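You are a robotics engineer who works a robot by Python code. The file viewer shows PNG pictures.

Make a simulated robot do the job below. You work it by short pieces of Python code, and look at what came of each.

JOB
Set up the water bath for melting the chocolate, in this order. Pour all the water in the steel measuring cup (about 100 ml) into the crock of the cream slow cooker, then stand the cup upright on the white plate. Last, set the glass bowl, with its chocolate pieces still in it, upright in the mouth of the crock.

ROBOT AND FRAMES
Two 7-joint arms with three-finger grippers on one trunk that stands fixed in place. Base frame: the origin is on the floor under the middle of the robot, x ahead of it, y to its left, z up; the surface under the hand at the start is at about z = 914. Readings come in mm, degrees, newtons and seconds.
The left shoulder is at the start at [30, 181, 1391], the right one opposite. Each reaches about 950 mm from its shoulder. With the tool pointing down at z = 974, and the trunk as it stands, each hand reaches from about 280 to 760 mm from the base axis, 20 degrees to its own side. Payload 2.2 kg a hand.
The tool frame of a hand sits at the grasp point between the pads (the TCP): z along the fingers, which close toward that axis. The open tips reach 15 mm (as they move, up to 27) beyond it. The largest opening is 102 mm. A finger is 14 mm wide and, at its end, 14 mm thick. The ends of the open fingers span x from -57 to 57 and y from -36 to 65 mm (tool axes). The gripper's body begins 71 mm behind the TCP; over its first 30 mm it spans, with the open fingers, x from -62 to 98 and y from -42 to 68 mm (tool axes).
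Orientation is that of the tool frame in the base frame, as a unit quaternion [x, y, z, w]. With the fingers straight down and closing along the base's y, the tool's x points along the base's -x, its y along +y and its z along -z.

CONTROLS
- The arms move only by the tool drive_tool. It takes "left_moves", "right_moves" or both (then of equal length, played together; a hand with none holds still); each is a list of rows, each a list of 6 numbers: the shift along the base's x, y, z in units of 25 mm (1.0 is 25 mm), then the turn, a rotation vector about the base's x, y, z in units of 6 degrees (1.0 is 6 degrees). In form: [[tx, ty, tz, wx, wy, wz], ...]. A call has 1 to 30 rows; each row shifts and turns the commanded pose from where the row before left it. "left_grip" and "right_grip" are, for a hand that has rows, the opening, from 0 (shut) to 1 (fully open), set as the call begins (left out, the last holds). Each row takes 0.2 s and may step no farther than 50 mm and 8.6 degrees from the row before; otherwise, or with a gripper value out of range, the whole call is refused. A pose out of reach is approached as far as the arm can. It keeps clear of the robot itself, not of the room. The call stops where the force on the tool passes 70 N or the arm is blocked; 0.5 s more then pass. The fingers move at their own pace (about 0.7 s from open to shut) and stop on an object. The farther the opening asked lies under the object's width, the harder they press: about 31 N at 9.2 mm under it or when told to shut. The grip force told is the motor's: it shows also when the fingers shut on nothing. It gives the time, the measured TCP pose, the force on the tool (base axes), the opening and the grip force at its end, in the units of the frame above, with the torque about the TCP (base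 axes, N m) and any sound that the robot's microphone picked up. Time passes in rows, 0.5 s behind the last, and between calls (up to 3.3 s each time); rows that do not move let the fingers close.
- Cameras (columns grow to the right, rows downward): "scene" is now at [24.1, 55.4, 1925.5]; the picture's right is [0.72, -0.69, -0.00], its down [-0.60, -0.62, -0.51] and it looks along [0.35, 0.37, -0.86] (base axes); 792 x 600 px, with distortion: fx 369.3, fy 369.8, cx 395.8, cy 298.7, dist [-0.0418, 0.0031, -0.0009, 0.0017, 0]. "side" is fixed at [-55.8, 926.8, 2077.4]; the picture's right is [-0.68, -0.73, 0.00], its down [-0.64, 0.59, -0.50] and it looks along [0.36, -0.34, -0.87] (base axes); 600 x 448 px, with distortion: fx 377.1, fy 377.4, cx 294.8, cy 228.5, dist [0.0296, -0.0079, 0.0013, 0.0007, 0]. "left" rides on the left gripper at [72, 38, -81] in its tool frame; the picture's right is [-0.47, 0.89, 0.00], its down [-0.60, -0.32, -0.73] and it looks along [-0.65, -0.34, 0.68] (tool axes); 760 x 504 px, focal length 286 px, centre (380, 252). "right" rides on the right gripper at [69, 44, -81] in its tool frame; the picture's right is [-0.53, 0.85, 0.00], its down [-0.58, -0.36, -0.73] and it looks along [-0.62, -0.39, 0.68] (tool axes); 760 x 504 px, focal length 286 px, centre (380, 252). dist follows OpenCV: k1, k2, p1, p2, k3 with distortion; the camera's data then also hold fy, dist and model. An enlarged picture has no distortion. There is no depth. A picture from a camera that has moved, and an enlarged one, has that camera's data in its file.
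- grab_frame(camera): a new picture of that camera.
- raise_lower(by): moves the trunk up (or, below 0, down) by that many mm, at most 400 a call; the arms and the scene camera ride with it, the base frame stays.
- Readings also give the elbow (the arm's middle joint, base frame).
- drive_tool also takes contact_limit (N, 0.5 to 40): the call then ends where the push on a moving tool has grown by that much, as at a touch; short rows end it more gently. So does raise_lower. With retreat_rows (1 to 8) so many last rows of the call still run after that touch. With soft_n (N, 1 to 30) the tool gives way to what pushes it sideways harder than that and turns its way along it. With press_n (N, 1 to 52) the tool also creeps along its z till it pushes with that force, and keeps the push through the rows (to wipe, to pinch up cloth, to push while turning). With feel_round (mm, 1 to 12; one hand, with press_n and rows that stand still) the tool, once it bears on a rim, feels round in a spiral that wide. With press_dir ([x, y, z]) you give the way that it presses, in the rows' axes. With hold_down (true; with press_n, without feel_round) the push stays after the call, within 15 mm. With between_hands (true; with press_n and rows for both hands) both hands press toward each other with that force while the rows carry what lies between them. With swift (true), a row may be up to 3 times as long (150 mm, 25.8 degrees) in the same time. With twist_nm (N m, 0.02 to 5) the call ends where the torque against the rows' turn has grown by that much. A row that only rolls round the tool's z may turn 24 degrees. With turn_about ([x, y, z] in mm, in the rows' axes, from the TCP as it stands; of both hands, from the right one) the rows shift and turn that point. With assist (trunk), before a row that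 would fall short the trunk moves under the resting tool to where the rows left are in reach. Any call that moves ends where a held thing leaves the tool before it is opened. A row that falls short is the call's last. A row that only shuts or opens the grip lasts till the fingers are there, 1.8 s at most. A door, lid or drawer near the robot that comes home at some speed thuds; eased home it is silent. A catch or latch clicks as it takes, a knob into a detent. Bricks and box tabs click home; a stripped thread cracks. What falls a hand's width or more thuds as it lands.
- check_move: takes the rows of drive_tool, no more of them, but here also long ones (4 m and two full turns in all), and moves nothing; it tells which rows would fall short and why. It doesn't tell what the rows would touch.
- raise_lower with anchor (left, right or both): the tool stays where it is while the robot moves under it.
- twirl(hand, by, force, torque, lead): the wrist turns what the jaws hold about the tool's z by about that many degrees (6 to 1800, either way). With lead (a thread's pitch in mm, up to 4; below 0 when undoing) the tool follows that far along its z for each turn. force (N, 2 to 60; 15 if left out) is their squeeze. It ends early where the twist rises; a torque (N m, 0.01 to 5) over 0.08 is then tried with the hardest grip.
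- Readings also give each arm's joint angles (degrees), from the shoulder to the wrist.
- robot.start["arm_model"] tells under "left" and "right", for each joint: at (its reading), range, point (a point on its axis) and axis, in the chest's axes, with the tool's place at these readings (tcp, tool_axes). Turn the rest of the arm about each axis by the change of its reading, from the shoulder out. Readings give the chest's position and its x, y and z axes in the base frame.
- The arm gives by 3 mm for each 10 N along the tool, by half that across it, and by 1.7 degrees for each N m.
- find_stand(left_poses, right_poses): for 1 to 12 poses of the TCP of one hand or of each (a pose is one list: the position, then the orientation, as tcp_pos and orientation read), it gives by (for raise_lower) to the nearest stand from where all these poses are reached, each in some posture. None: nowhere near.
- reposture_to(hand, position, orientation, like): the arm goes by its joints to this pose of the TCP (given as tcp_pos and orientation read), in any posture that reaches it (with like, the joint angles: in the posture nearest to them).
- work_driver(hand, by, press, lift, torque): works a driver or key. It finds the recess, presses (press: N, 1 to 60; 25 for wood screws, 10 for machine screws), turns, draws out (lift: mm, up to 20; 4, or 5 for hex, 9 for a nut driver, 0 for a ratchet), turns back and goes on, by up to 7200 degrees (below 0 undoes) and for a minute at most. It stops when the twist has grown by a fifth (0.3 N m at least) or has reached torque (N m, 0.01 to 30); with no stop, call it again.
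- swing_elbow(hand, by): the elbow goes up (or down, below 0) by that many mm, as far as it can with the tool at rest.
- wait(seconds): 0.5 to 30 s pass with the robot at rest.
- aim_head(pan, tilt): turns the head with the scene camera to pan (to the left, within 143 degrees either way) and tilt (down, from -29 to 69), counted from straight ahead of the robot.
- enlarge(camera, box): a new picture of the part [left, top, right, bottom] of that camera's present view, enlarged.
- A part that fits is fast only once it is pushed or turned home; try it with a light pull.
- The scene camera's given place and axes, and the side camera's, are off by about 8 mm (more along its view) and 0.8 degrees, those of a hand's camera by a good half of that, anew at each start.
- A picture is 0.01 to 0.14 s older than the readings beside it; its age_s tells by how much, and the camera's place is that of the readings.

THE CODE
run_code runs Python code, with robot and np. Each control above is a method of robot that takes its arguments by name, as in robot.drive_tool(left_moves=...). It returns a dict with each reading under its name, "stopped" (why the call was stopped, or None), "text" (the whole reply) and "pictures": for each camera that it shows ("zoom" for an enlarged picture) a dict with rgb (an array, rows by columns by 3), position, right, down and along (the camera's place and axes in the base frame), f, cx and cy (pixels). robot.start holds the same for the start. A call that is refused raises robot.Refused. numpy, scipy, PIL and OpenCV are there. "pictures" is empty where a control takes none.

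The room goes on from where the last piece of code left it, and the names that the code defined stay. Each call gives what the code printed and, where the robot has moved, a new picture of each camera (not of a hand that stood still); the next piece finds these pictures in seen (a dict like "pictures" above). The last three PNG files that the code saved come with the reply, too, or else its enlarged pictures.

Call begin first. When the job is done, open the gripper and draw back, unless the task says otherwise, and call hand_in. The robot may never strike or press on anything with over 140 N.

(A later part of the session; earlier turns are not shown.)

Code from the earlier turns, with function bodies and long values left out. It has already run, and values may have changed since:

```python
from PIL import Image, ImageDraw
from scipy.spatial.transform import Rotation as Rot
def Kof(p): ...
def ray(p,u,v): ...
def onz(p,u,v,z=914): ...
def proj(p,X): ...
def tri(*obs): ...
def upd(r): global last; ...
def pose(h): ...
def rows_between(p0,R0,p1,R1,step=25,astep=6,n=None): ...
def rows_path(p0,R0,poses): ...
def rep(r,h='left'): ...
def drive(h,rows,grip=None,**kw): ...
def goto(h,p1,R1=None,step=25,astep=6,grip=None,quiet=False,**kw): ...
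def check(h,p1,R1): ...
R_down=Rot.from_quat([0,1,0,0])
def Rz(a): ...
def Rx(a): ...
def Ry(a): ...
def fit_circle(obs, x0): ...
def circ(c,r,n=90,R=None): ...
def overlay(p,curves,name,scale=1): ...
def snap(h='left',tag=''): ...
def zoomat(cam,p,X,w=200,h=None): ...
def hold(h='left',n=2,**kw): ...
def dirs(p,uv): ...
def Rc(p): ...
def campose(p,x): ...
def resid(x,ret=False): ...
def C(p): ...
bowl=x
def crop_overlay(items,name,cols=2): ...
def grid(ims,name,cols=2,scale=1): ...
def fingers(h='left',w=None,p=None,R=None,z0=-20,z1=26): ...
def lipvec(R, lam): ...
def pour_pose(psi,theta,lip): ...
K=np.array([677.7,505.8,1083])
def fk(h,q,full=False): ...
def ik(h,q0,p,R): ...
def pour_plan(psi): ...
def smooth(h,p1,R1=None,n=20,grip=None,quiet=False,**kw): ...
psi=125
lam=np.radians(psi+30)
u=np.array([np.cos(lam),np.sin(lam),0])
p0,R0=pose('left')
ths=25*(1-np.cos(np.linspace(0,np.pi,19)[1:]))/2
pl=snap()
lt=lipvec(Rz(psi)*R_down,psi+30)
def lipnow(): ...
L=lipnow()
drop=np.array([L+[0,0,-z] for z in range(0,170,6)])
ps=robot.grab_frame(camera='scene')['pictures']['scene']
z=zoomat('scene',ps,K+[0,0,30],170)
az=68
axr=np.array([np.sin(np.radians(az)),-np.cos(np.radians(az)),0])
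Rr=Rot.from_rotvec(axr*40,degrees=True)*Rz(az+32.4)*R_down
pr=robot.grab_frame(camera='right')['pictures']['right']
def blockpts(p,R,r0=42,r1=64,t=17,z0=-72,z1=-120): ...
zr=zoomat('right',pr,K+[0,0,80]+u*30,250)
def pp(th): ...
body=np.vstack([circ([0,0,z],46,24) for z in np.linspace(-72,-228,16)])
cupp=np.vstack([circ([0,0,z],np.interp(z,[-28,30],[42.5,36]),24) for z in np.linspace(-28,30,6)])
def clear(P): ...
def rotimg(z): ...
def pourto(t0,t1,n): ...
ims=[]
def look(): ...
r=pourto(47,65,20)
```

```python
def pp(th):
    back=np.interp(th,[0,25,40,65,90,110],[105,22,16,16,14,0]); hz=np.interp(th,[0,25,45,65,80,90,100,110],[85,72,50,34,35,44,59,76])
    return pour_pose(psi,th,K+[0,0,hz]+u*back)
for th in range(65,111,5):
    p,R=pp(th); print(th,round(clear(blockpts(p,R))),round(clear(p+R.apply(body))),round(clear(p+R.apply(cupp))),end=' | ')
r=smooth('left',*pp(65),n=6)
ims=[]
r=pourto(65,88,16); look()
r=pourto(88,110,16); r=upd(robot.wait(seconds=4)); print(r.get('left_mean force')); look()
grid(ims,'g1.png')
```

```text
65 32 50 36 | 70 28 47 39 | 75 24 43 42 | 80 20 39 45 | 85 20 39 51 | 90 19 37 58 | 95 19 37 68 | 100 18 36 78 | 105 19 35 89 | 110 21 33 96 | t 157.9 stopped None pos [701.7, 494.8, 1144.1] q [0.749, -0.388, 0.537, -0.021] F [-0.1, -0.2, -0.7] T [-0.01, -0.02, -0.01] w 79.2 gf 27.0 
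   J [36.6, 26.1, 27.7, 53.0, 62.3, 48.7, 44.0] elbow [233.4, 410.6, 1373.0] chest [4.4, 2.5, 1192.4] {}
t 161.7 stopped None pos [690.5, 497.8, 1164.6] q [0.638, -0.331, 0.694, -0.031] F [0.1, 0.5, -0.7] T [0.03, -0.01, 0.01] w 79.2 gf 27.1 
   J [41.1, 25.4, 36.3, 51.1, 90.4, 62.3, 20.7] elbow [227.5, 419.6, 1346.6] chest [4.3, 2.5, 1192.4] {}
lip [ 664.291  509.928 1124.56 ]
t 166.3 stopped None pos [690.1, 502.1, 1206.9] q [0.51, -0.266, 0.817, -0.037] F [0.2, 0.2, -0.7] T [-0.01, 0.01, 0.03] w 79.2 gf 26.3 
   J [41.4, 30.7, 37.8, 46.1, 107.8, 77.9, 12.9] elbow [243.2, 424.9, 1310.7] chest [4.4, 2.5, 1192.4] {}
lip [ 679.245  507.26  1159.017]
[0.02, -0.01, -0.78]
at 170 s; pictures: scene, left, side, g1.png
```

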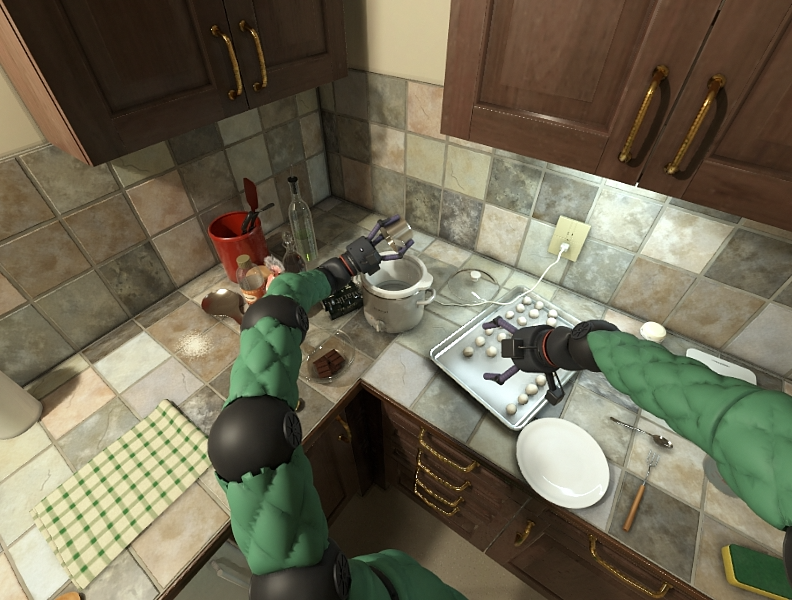

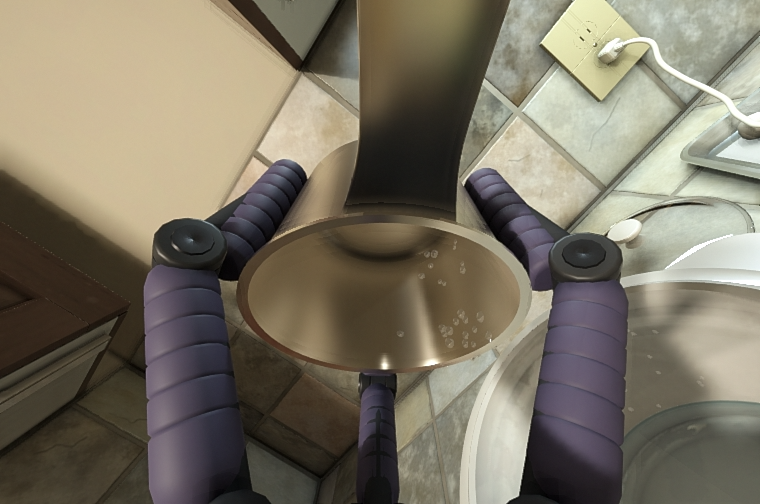

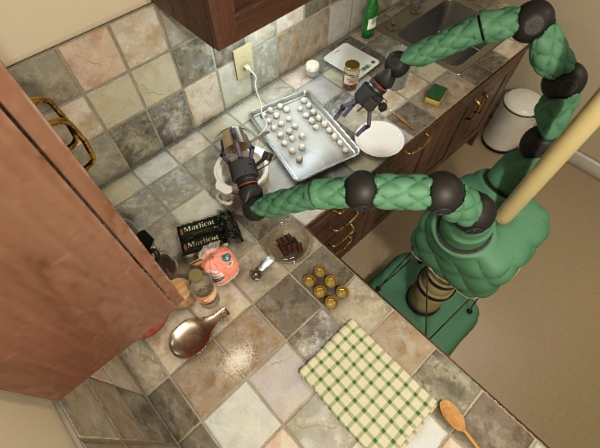

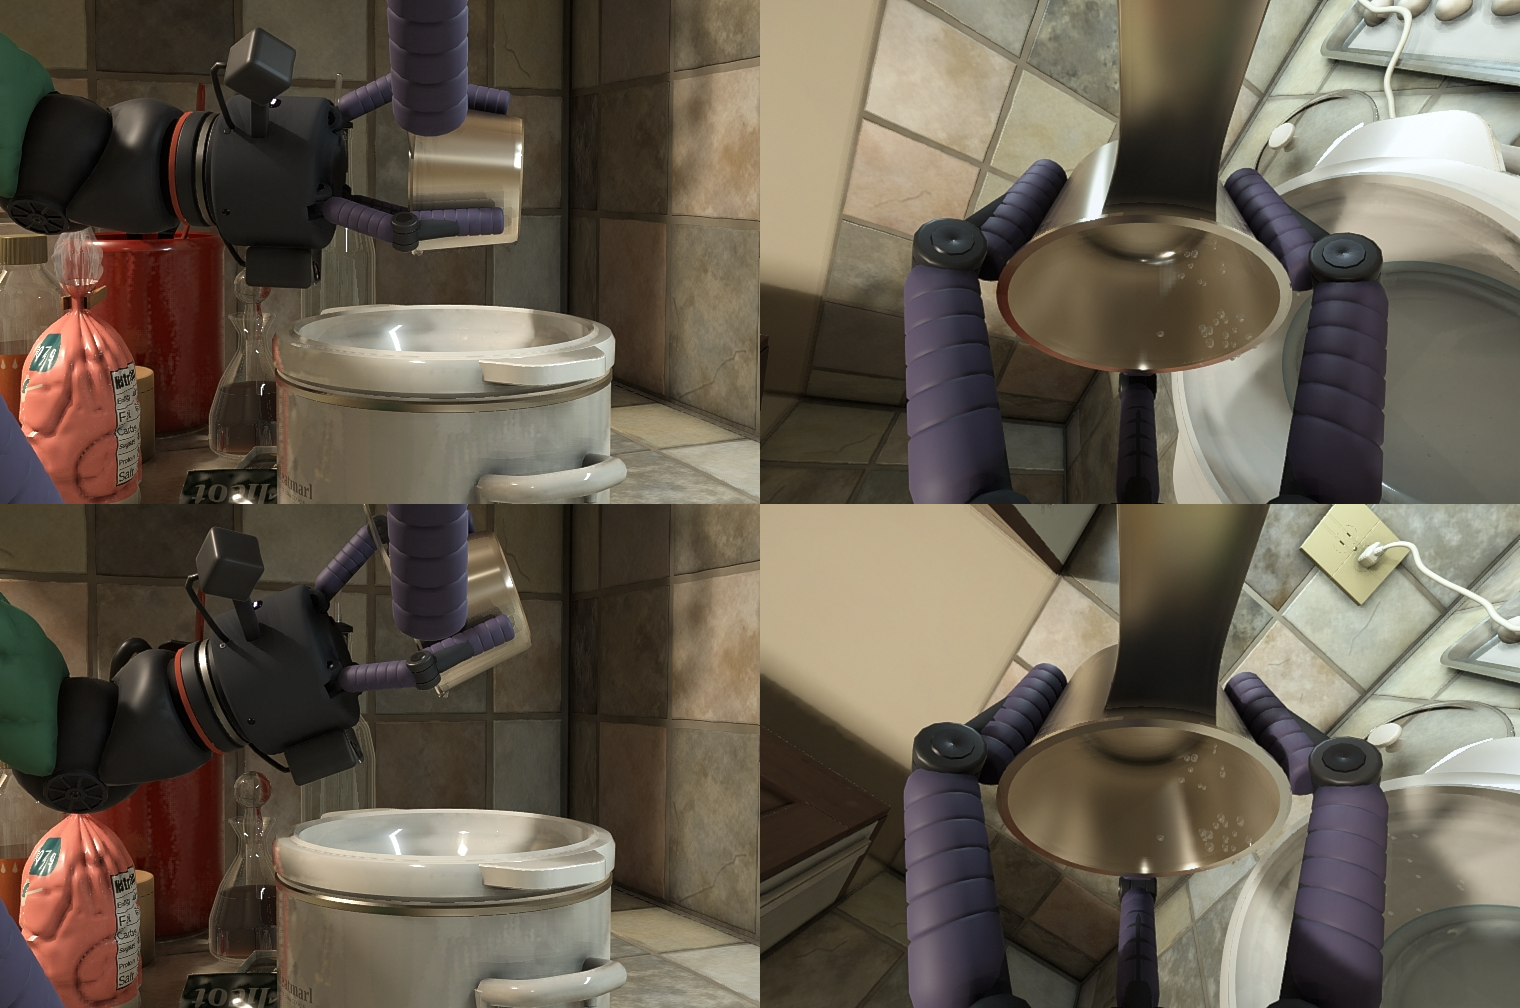

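```python
r=drive('left',[[0,0,0.6,0,0,0],[0,0,-0.6,0,0,0],[0]*6]*3+[[0]*6]*5); rep(r)
r=pourto(110,25,20)
r=pourto(25,0,12)
pl=snap()
# right hand looks at the plate, then goes aside
goto('right',[470,20,1170],Rz(0)*R_down,step=15,astep=6); hold('right')
pr1=robot.grab_frame(camera='right')['pictures']['right']
goto('right',[430,-200,1170],Rz(80)*R_down,step=15,astep=6); hold('right')
pr2=robot.grab_frame(camera='right')['pictures']['right']
goto('right',[330,-400,1230],Rz(80)*R_down,step=20,astep=6)
PL=np.array([513.5,-56.3,930])
crop_overlay([(p,[circ(PL,100),circ(PL,3)]) for p in (pr1,pr2)],'o1.png')
```

```text
t 173.1 stopped None pos [687.8, 500.9, 1206.4] q [0.51, -0.266, 0.817, -0.037] F [0.0, -0.4, -1.1] T [0.01, 0.01, -0.02] w 79.2 gf 27.1 
   J [41.4, 30.4, 37.9, 46.8, 107.9, 78.0, 12.5] elbow [242.4, 424.1, 1312.0] chest [4.3, 2.5, 1192.4] {}
t 177.7 stopped None pos [704.4, 495.5, 1148.3] q [0.866, -0.45, 0.218, -0.01] F [0.3, -0.2, -0.6] T [0.0, 0.01, 0.01] w 79.2 gf 26.5 
   J [25.3, 44.6, 5.1, 38.1, 2.3, 67.8, 95.1] elbow [300.6, 377.1, 1360.2] chest [4.7, 2.2, 1192.4] {}
lip [ 660.13   516.052 1155.718]
t 180.7 stopped None pos [617.4, 533.7, 1139.6] q [0.887, -0.462, -0.001, 0.004] F [0.0, 0.3, -1.1] T [-0.02, 0.04, 0.01] w 79.2 gf 26.3 
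   J [24.7, 46.5, 2.1, 36.9, -18.0, 86.1, 100.1] elbow [305.1, 377.4, 1362.1] chest [4.7, 2.4, 1192.4] {}
lip [ 580.4    551.214 1167.195]
t 184.7 stopped None pos [472.6, 18.8, 1170.0] q [0.002, 1.0, 0.001, -0.002] F [-0.1, -0.3, 0.9] T [-0.02, -0.02, -0.01] w 99.6 gf 0.0 
   J [-30.4, 17.8, 21.6, 86.2, -18.8, 66.0, 40.1] elbow [207.8, -187.8, 1507.0] chest [4.8, 2.2, 1192.4] {}
t 188.7 stopped None pos [428.0, -199.1, 1172.7] q [-0.642, 0.767, -0.001, 0.003] F [0.3, 0.3, 1.1] T [0.01, 0.0, 0.03] w 99.6 gf 0.0 
   J [-7.7, -2.0, 18.7, 105.4, -22.5, 62.1, -60.7] elbow [114.1, -293.9, 1532.7] chest [2.4, 0.9, 1192.3] {}
t 192.9 stopped None pos [332.8, -399.5, 1224.5] q [-0.641, 0.767, 0.001, -0.001] F [0.3, 0.3, -0.6] T [0.01, 0.01, 0.03] w 99.6 gf 0.1 
   J [21.1, -15.0, 11.2, 108.1, -20.0, 69.5, -94.9] elbow [8.6, -298.0, 1545.3] chest [2.0, 0.4, 1192.3] {}
at 193 s; pictures: scene, right, left, side, o1.png
```

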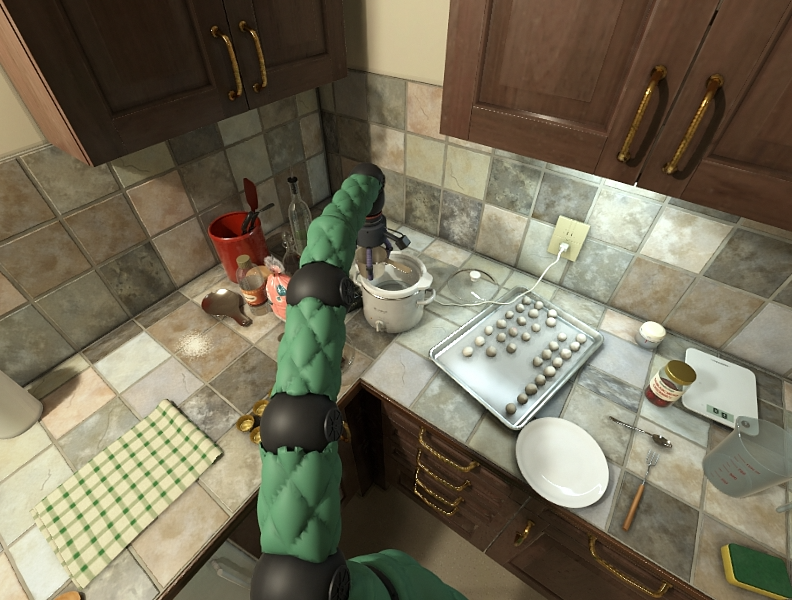

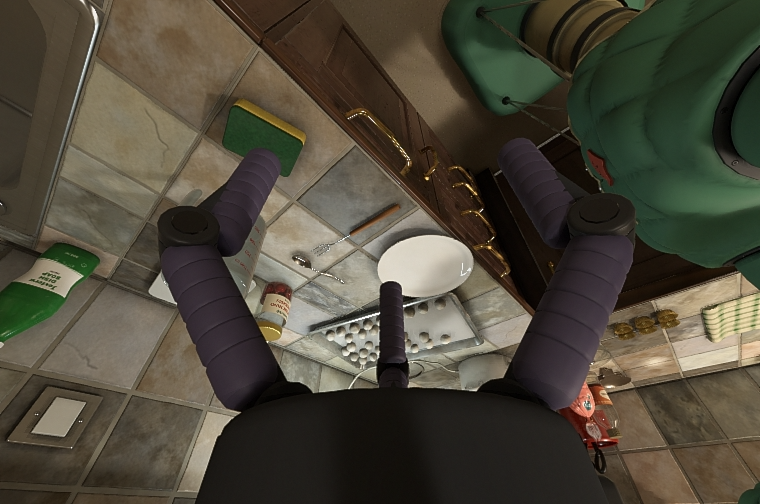

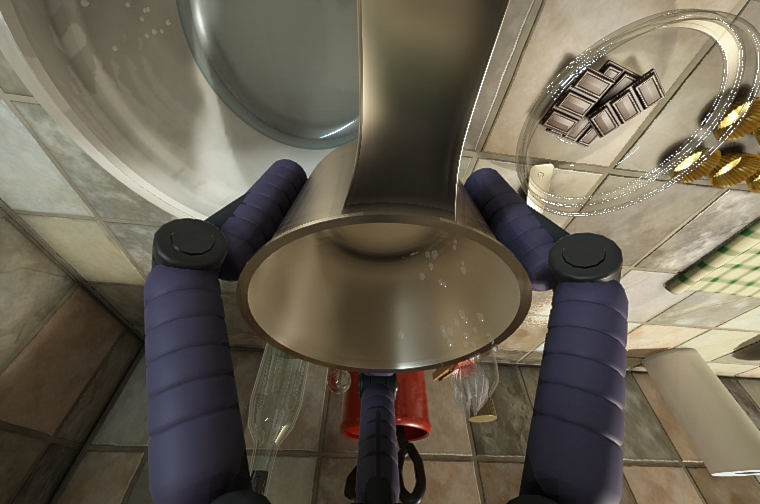

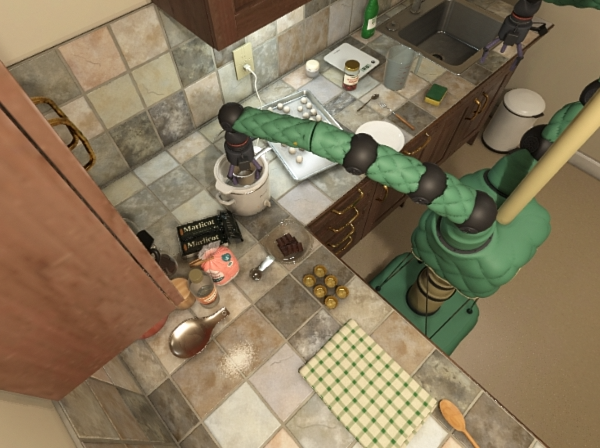

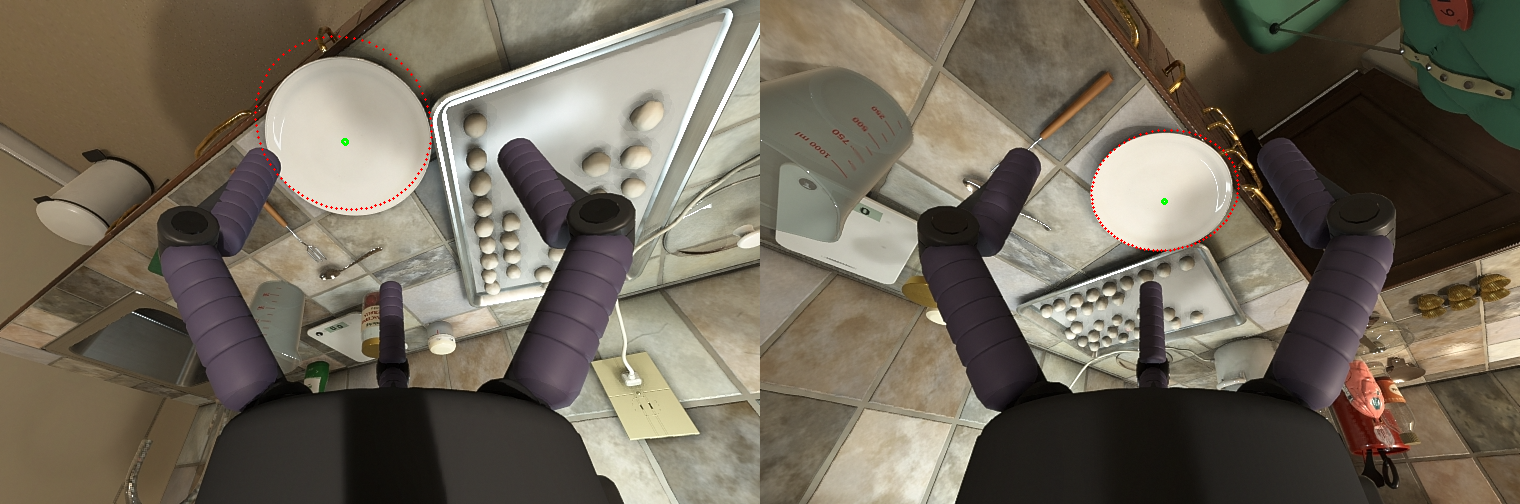

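```python
r=hold(n=3); rep(r); rep(r,'right'); print(r.get('left_mean force'))
q1=[(265,135),(340,57),(431,140),(355,215),(290,78),(405,82),(410,192)]
q2=[(331,200),(410,133),(474,185),(400,250)]
x,f=fit_circle([(pr1,q1),(pr2,q2)],[520,-56,932,95]); print(x,f); PLc=x
crop_overlay([(p,[circ(x[:3],x[3]),circ(x[:3],3)]) for p in (pr1,pr2)],'o1.png')
p0,R0=pose('left')
for ps_ in (125,90,60):
    Rp=Rz(ps_)*R_down
    print(ps_,robot.check_move(left_moves=rows_path(p0,R0,[(np.array([520,400,1150]),R0),(np.array([x[0],x[1],1080]),Rp),(np.array([x[0],x[1],948]),Rp)]))['text'])
```

```text
t 193.5 stopped None pos [616.9, 532.3, 1140.2] q [0.887, -0.462, -0.001, 0.002] F [0.3, -0.4, -0.8] T [-0.02, 0.01, -0.05] w 79.2 gf 26.9 
   J [24.7, 47.0, 1.9, 36.5, -18.1, 86.3, 100.1] elbow [303.5, 374.8, 1358.5] chest [2.0, 0.4, 1192.3] {}
t 193.5 stopped None pos [332.8, -399.5, 1224.5] q [-0.641, 0.767, 0.001, -0.001] F [-0.1, -0.9, -0.1] T [-0.01, -0.05, -0.01] w 99.6 gf 0.1 
   J [21.1, -15.0, 11.2, 108.1, -20.0, 69.5, -94.9] elbow [7.6, -301.4, 1542.4] chest [2.0, 0.4, 1192.3] {}
[-0.23, 0.11, -0.68]
[522.861 -59.374 930.539  97.057] [-1.6 -3.3  1.3  3.1 -5.2 -0.7  2.1 -4.3  4.4  7.2 -2.9]
125 every row is in reach
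90 every row is in reach
60 every row is in reach
at 194 s; pictures: scene, side, o1.png
```

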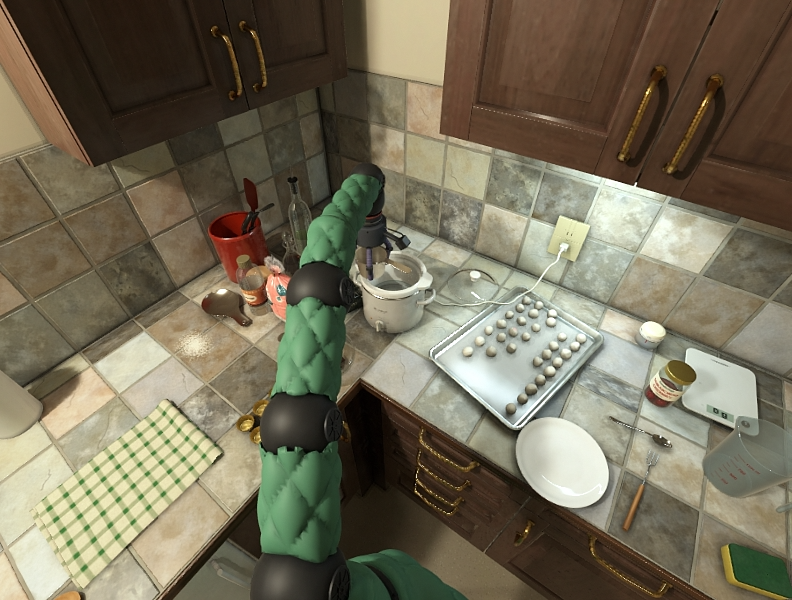

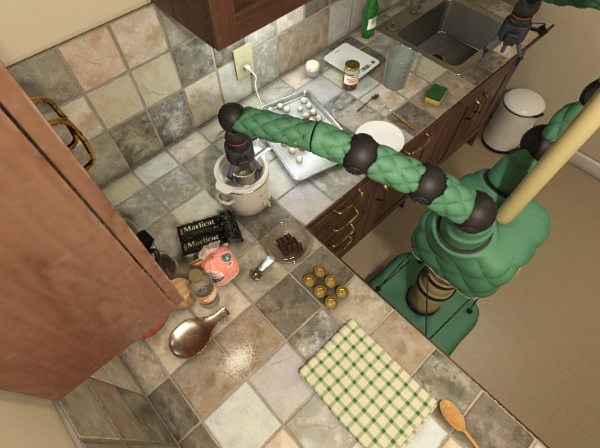

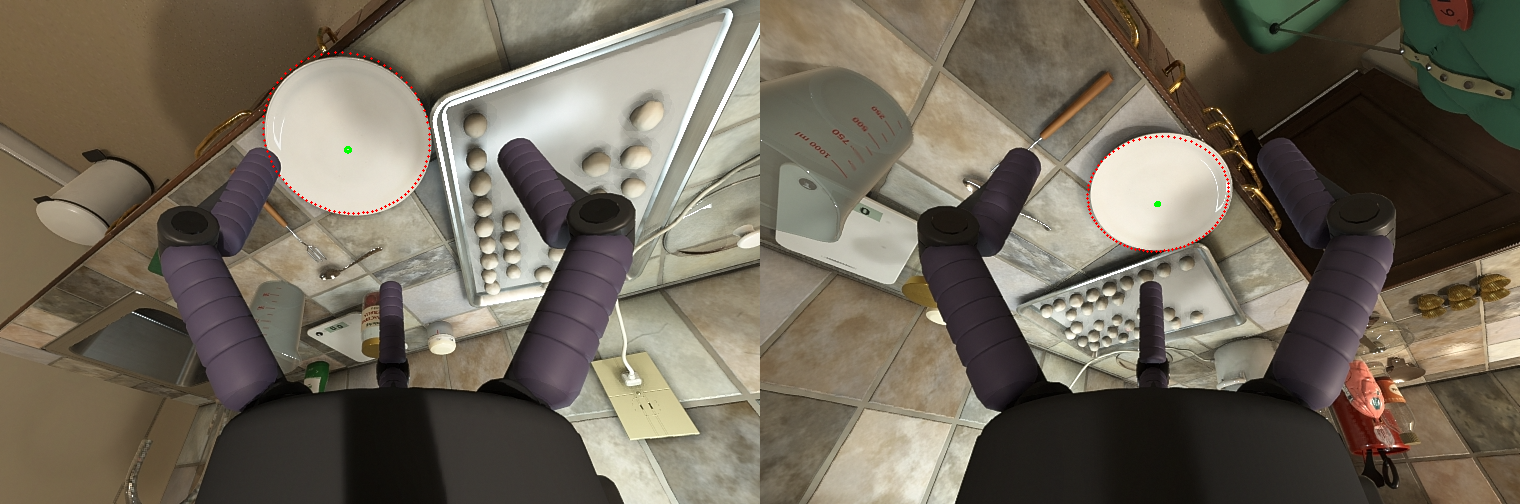

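```python
r=smooth('left',[470,400,1145],Rz(115)*R_down,n=12)
r=smooth('left',[470,20,1080],Rz(100)*R_down,n=20)
r=smooth('left',[522,-59,1000],Rz(100)*R_down,n=12)
r=upd(robot.aim_head(pan=5,tilt=52)); hold()
pl=snap()
overlay(C(pl),[circ(PLc[:3],PLc[3]),circ([522,-59,920],30)],'o1.png',1.3)
```

```text
t 197.3 stopped None pos [472.2, 399.9, 1144.0] q [0.844, -0.537, 0.001, 0.001] F [0.1, -1.4, -0.6] T [0.0, 0.03, 0.01] w 79.2 gf 27.0 
   J [18.2, 3.5, 22.3, 85.9, -21.1, 63.5, 105.5] elbow [150.7, 332.7, 1497.2] chest [2.6, -1.0, 1192.1] {}
t 202.5 stopped None pos [469.6, 21.1, 1082.1] q [0.766, -0.643, -0.001, -0.002] F [-0.2, -0.6, -0.2] T [-0.01, 0.01, -0.03] w 79.2 gf 27.0 
   J [-23.6, 13.7, 34.4, 87.8, -23.0, 54.6, 138.6] elbow [221.6, 196.5, 1483.8] chest [1.4, -1.5, 1192.0] {}
t 205.2 stopped None pos [523.2, -60.6, 998.6] q [0.766, -0.643, 0.001, 0.0] F [-0.2, 1.0, -0.8] T [0.05, 0.0, 0.02] w 79.2 gf 27.0 
   J [-25.9, 33.6, 34.2, 72.1, -23.4, 51.3, 142.3] elbow [293.2, 126.4, 1417.9] chest [1.7, -1.9, 1192.0] {}
at 207 s; pictures: scene, left, side, o1.png
```

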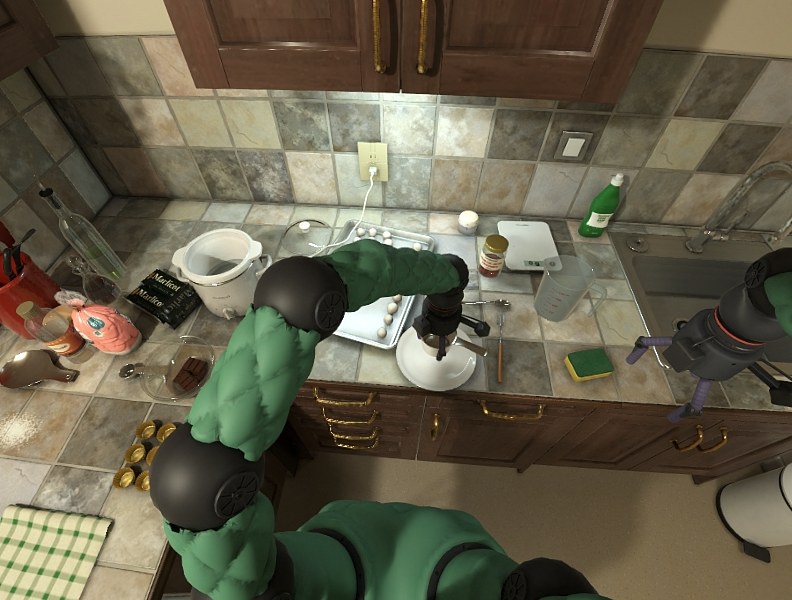

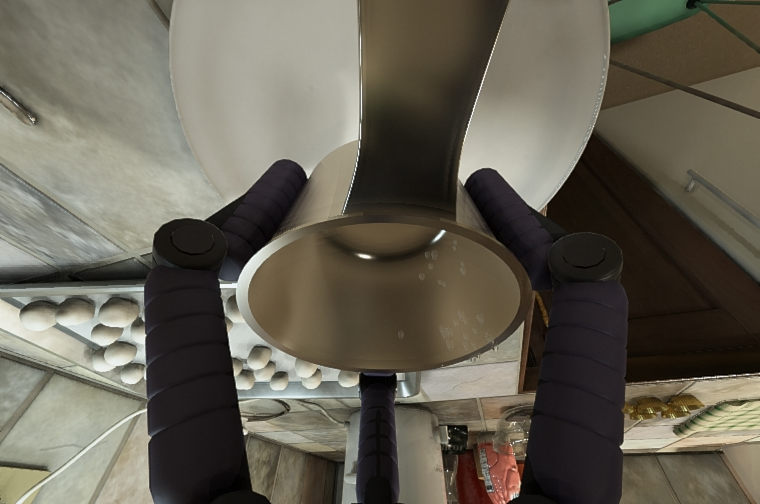

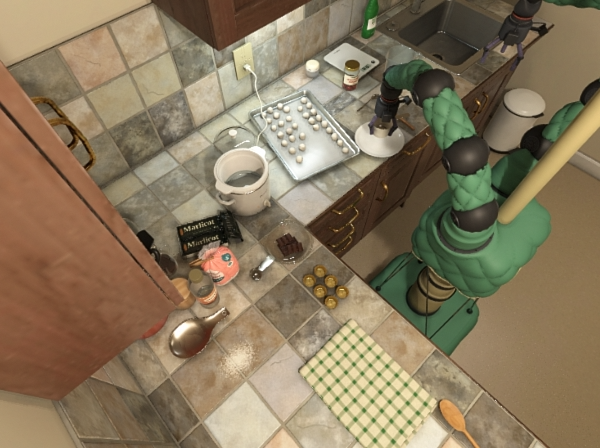

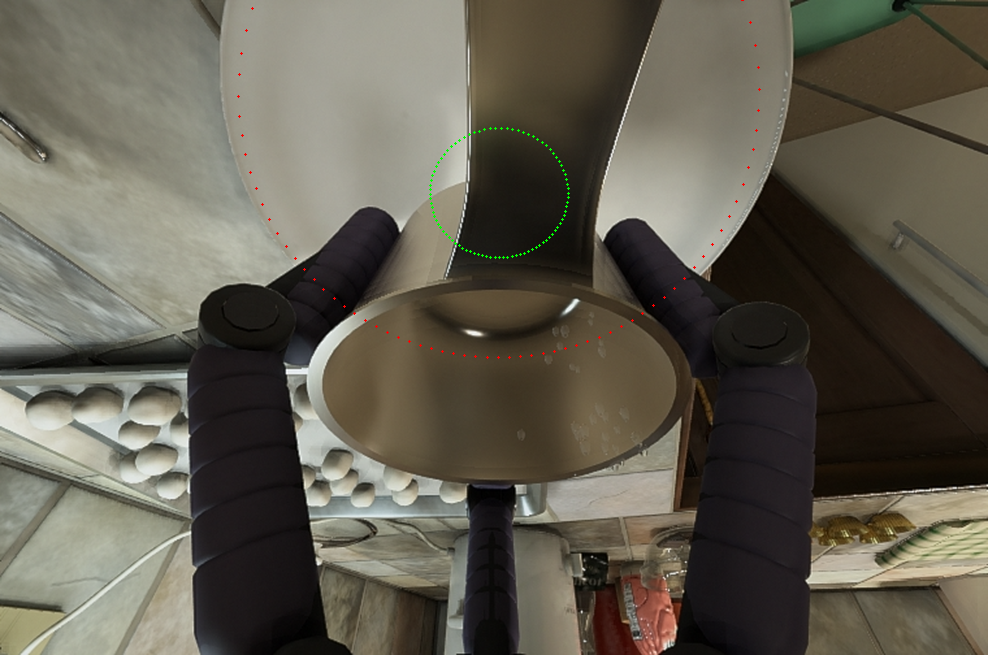

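```python
x,f=fit_circle([(pr1,q1),(pr2,q2),(C(pl),[(u_/1.3,v_/1.3) for u_,v_ in [(221,60),(240,190),(275,262),(793,60),(770,185),(705,270)]])],[520,-56,932,95]); print(x,f)
Rp=Rz(100)*R_down
goto('left',[520.5,-60,968],Rp,step=6,contact_limit=4)
r=drive('left',[[0,0,-0.05,0,0,0]]*22,contact_limit=3); rep(r)
r=hold(n=4); rep(r); print(r.get('left_mean force'))
```

```text
[521.087 -61.002 936.946  97.472] [-6.4 -2.9  2.4 -1.9 -6.9  1.   0.6 -5.7  4.5  4.8 -7.8  2.1  2.8  6.1  4.   4.2 -0.9]
t 208.7 stopped None pos [518.8, -58.8, 969.3] q [0.766, -0.643, 0.001, 0.0] F [0.2, 1.1, -0.5] T [0.02, 0.01, -0.02] w 79.2 gf 26.5 
   J [-25.0, 35.2, 35.8, 72.1, -24.8, 48.1, 143.3] elbow [298.4, 123.0, 1400.9] chest [1.8, -2.0, 1192.0] {}
t 213.1 stopped stopped in row 19 (left hand): the force on the tool changed by as much as was asked; the commanded pose now lies on the row's line, as far along as the tool got pos [519.2, -59.1, 949.0] q [0.766, -0.643, 0.001, 0.0] F [0.9, 0.4, -0.6] T [0.01, -0.04, 0.0] w 79.2 gf 26.4 
   J [-24.4, 37.0, 36.6, 71.2, -25.6, 46.5, 143.9] elbow [308.3, 122.4, 1390.8] chest [1.8, -2.0, 1192.0] {}
t 213.9 stopped None pos [518.6, -60.8, 949.7] q [0.766, -0.643, 0.001, 0.0] F [-0.3, -0.1, -1.9] T [0.0, 0.01, -0.02] w 79.2 gf 26.4 
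   J [-24.5, 36.8, 36.7, 71.4, -25.6, 46.4, 144.0] elbow [307.6, 120.8, 1393.2] chest [1.8, -2.0, 1192.0] {}
[-0.07, 0.13, -0.43]
at 214 s; pictures: scene, left, side
```

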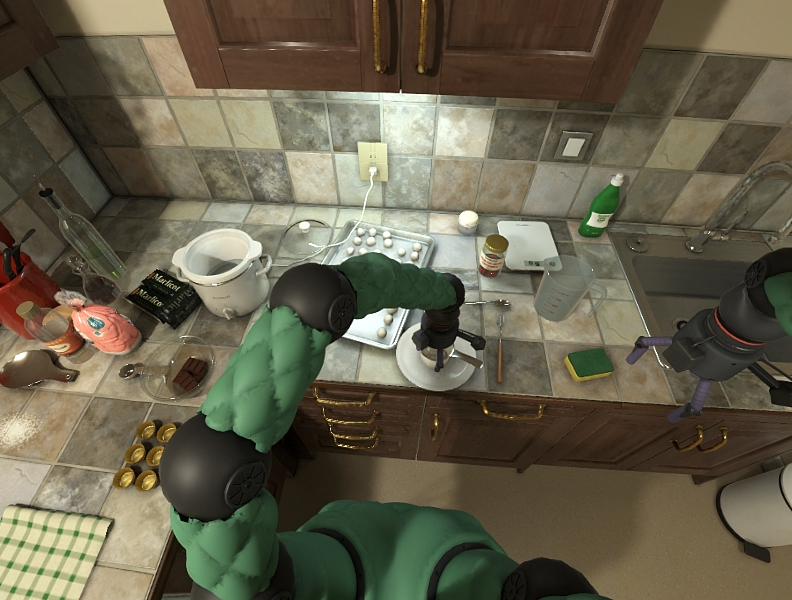

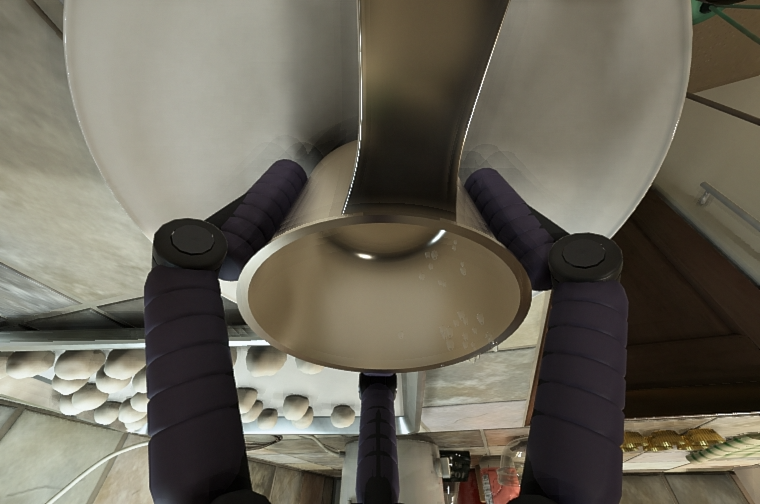

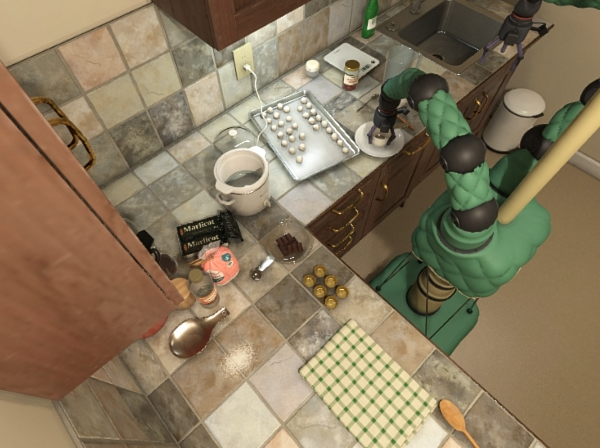

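```python
r=drive('left',[[0,0,-0.02,0,0,0]]+[[0]*6]*3); print(r.get('left_mean force'))
r=hold(n=4,grip=0.86); rep(r)
r=hold(n=4,grip=1.0); rep(r)
pa=snap()
p,R=pose('left')
goto('left',p+[0,0,70],R,step=6,contact_limit=4)
goto('left',[470,0,1130],Rz(20)*R_down,step=15); hold()
pl=snap(); z=zoomat('left',pl,[520,-60,950],330)
ps=robot.grab_frame(camera='side')['pictures']['side']; z2_=zoomat('side',ps,[520,-60,950],100)
Image.fromarray(z['rgb']).save('a.png');Image.fromarray(z2_['rgb']).save('b.png')
```

```text
[-0.14, -0.33, 0.52]
t 216.2 stopped None pos [518.9, -58.3, 948.5] q [0.766, -0.643, 0.0, 0.0] F [0.0, -0.3, 0.8] T [-0.01, 0.0, 0.0] w 86.2 gf 0.0 
   J [-24.3, 37.0, 36.6, 71.3, -25.5, 46.5, 143.8] elbow [302.8, 122.0, 1391.9] chest [1.8, -2.0, 1192.0] {}
t 217.6 stopped None pos [518.9, -58.4, 948.9] q [0.766, -0.643, 0.0, 0.0] F [-0.7, -0.7, -0.9] T [0.02, 0.03, 0.04] w 100.0 gf 0.1 
   J [-24.4, 37.0, 36.6, 71.2, -25.5, 46.6, 143.8] elbow [302.8, 122.0, 1391.9] chest [1.8, -2.0, 1192.0] {}
t 220.9 stopped None pos [519.2, -61.1, 1017.8] q [0.766, -0.643, 0.0, 0.0] F [0.3, 0.2, 0.1] T [0.0, 0.0, 0.04] w 100.0 gf 0.1 
   J [-26.6, 31.8, 33.7, 72.6, -22.5, 53.3, 141.9] elbow [282.1, 132.4, 1428.6] chest [1.6, -1.9, 1192.0] {}
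t 224.3 stopped None pos [469.2, 3.2, 1131.1] q [-0.172, 0.985, 0.0, 0.001] F [0.2, 0.0, 0.7] T [-0.01, 0.0, -0.02] w 100.0 gf 0.1 
   J [-27.2, 14.8, 28.0, 87.7, -20.5, 60.4, 58.9] elbow [211.1, 193.8, 1500.8] chest [1.3, -1.6, 1192.0] {}
at 225 s; pictures: scene, left, side, a.png, b.png
```

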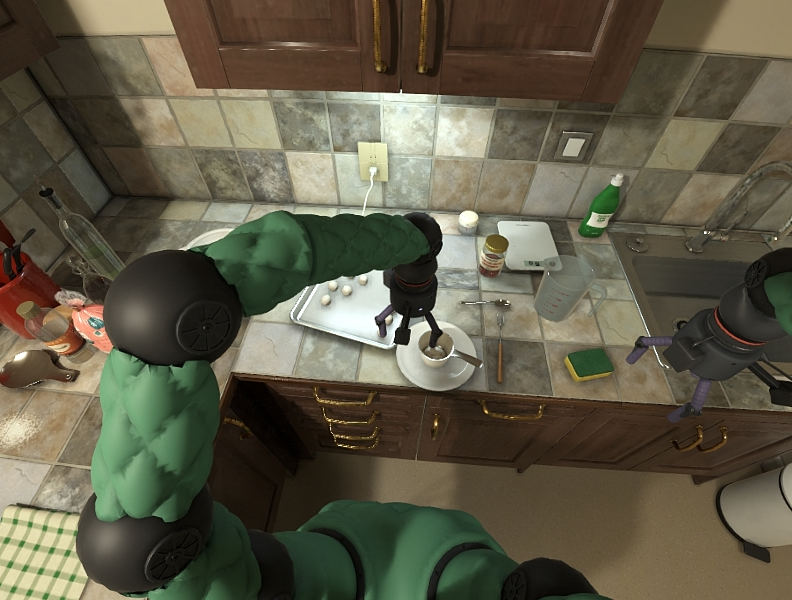

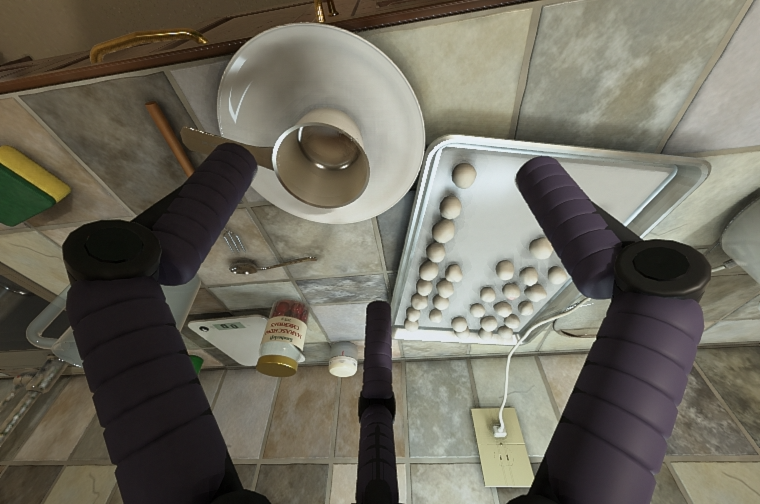

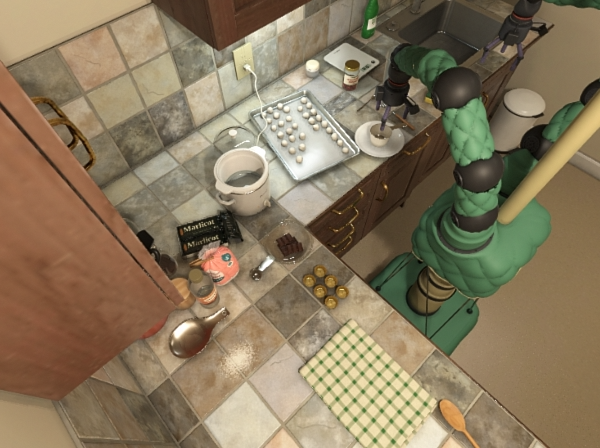

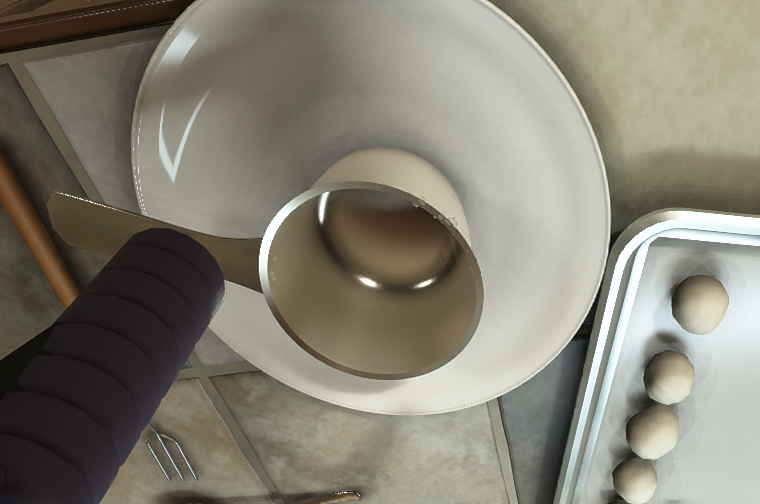

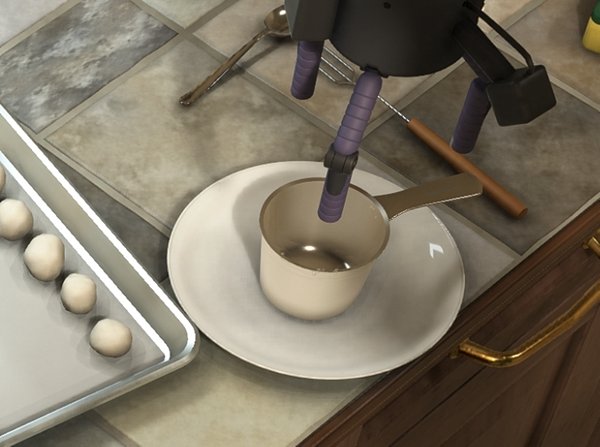

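```python
def tiltR(az,tilt,camoff):
    axr=np.array([np.sin(np.radians(az)),-np.cos(np.radians(az)),0])
    return Rot.from_rotvec(axr*tilt,degrees=True)*Rz(az+camoff)*R_down
Rv=tiltR(58,35,27.8)
tp=np.array([312,385,1000])
p0,R0=pose('left')
print(robot.check_move(left_moves=rows_path(p0,R0,[(np.array([380,380,1120]),Rz(85)*R_down),(np.array([330,400,1080]),Rv),(tp,Rv)]))['text'])
for off in (0,):
    for t in (20,27,35):
        print(t,robot.check_move(left_moves=rows_path(p0,R0,[(np.array([380,380,1120]),Rz(85)*R_down),(np.array([330,400,1080]),tiltR(58,t,27.8)),(tp,tiltR(58,t,27.8))]))['text'])
Rv2=tiltR(0,35,27.8)
print(robot.check_move(left_moves=rows_path(p0,R0,[(np.array([380,380,1120]),Rz(85)*R_down),(np.array([400,360,1080]),tiltR(88,35,27.8)),(np.array([400,360,1000]),tiltR(88,35,27.8))]))['text'])
```

```text
every row is in reach
20 every row is in reach
27 every row is in reach
35 every row is in reach
every row is in reach
at 225 s; pictures: scene, side
```

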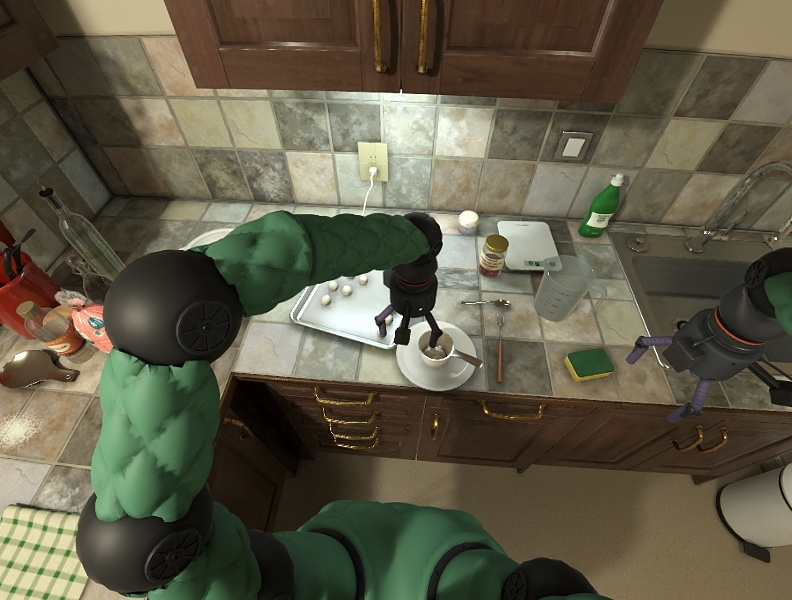

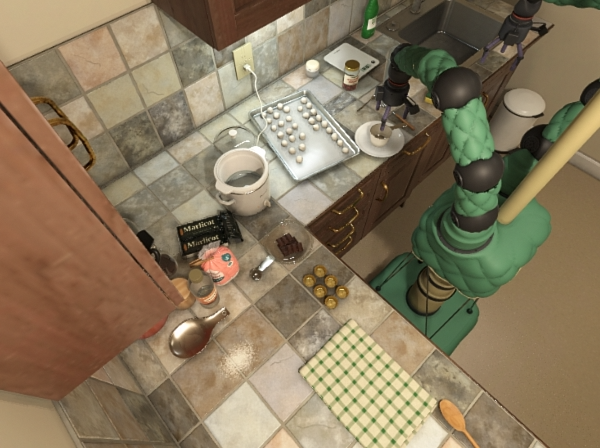

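```python
r=upd(robot.aim_head(pan=40,tilt=52))
goto('left',[380,370,1120],Rz(85)*R_down,step=25)
goto('left',[330,390,1080],Rv,step=20,astep=5)
goto('left',[312,385,990],Rv,step=10,contact_limit=6); hold()
pl=snap(); zb1=zoomat('left',pl,[409,539,950],220)
print(zb1['position'])
Image.fromarray(rotimg(zb1)).resize((1520,1008),Image.LANCZOS).save('a.png')
overlay(C(zb1),[circ(bowl[:3],85),circ([bowl[0],bowl[1],914],30)],'o1.png',1.5)
```

```text
t 230.6 stopped None pos [382.7, 370.7, 1118.4] q [-0.674, 0.739, -0.002, -0.003] F [0.2, -0.3, -0.4] T [0.0, 0.0, 0.03] w 100.0 gf 0.0 
   J [19.7, -11.1, 27.8, 103.4, -22.7, 55.2, 77.3] elbow [80.4, 318.5, 1517.6] chest [2.7, 0.6, 1191.3] {}
t 232.9 stopped None pos [326.0, 387.7, 1080.6] q [-0.648, 0.698, 0.08, 0.294] F [0.4, -0.5, 0.6] T [-0.03, -0.03, -0.01] w 100.0 gf 0.1 
   J [15.6, -41.0, 54.5, 120.2, -81.9, 39.6, 131.6] elbow [-11.6, 279.7, 1493.7] chest [2.2, 0.3, 1191.3] {}
t 237.2 stopped None pos [314.9, 384.1, 988.6] q [-0.65, 0.7, 0.077, 0.288] F [-0.4, 0.1, 0.3] T [0.02, 0.04, -0.01] w 100.0 gf 0.0 
   J [23.6, -42.8, 74.0, 113.5, -101.8, 34.3, 149.4] elbow [30.6, 276.0, 1453.2] chest [2.2, 0.2, 1191.6] {}
[ 254.2  286.8 1010.5]
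at 238 s; pictures: scene, left, side, a.png, o1.png
```

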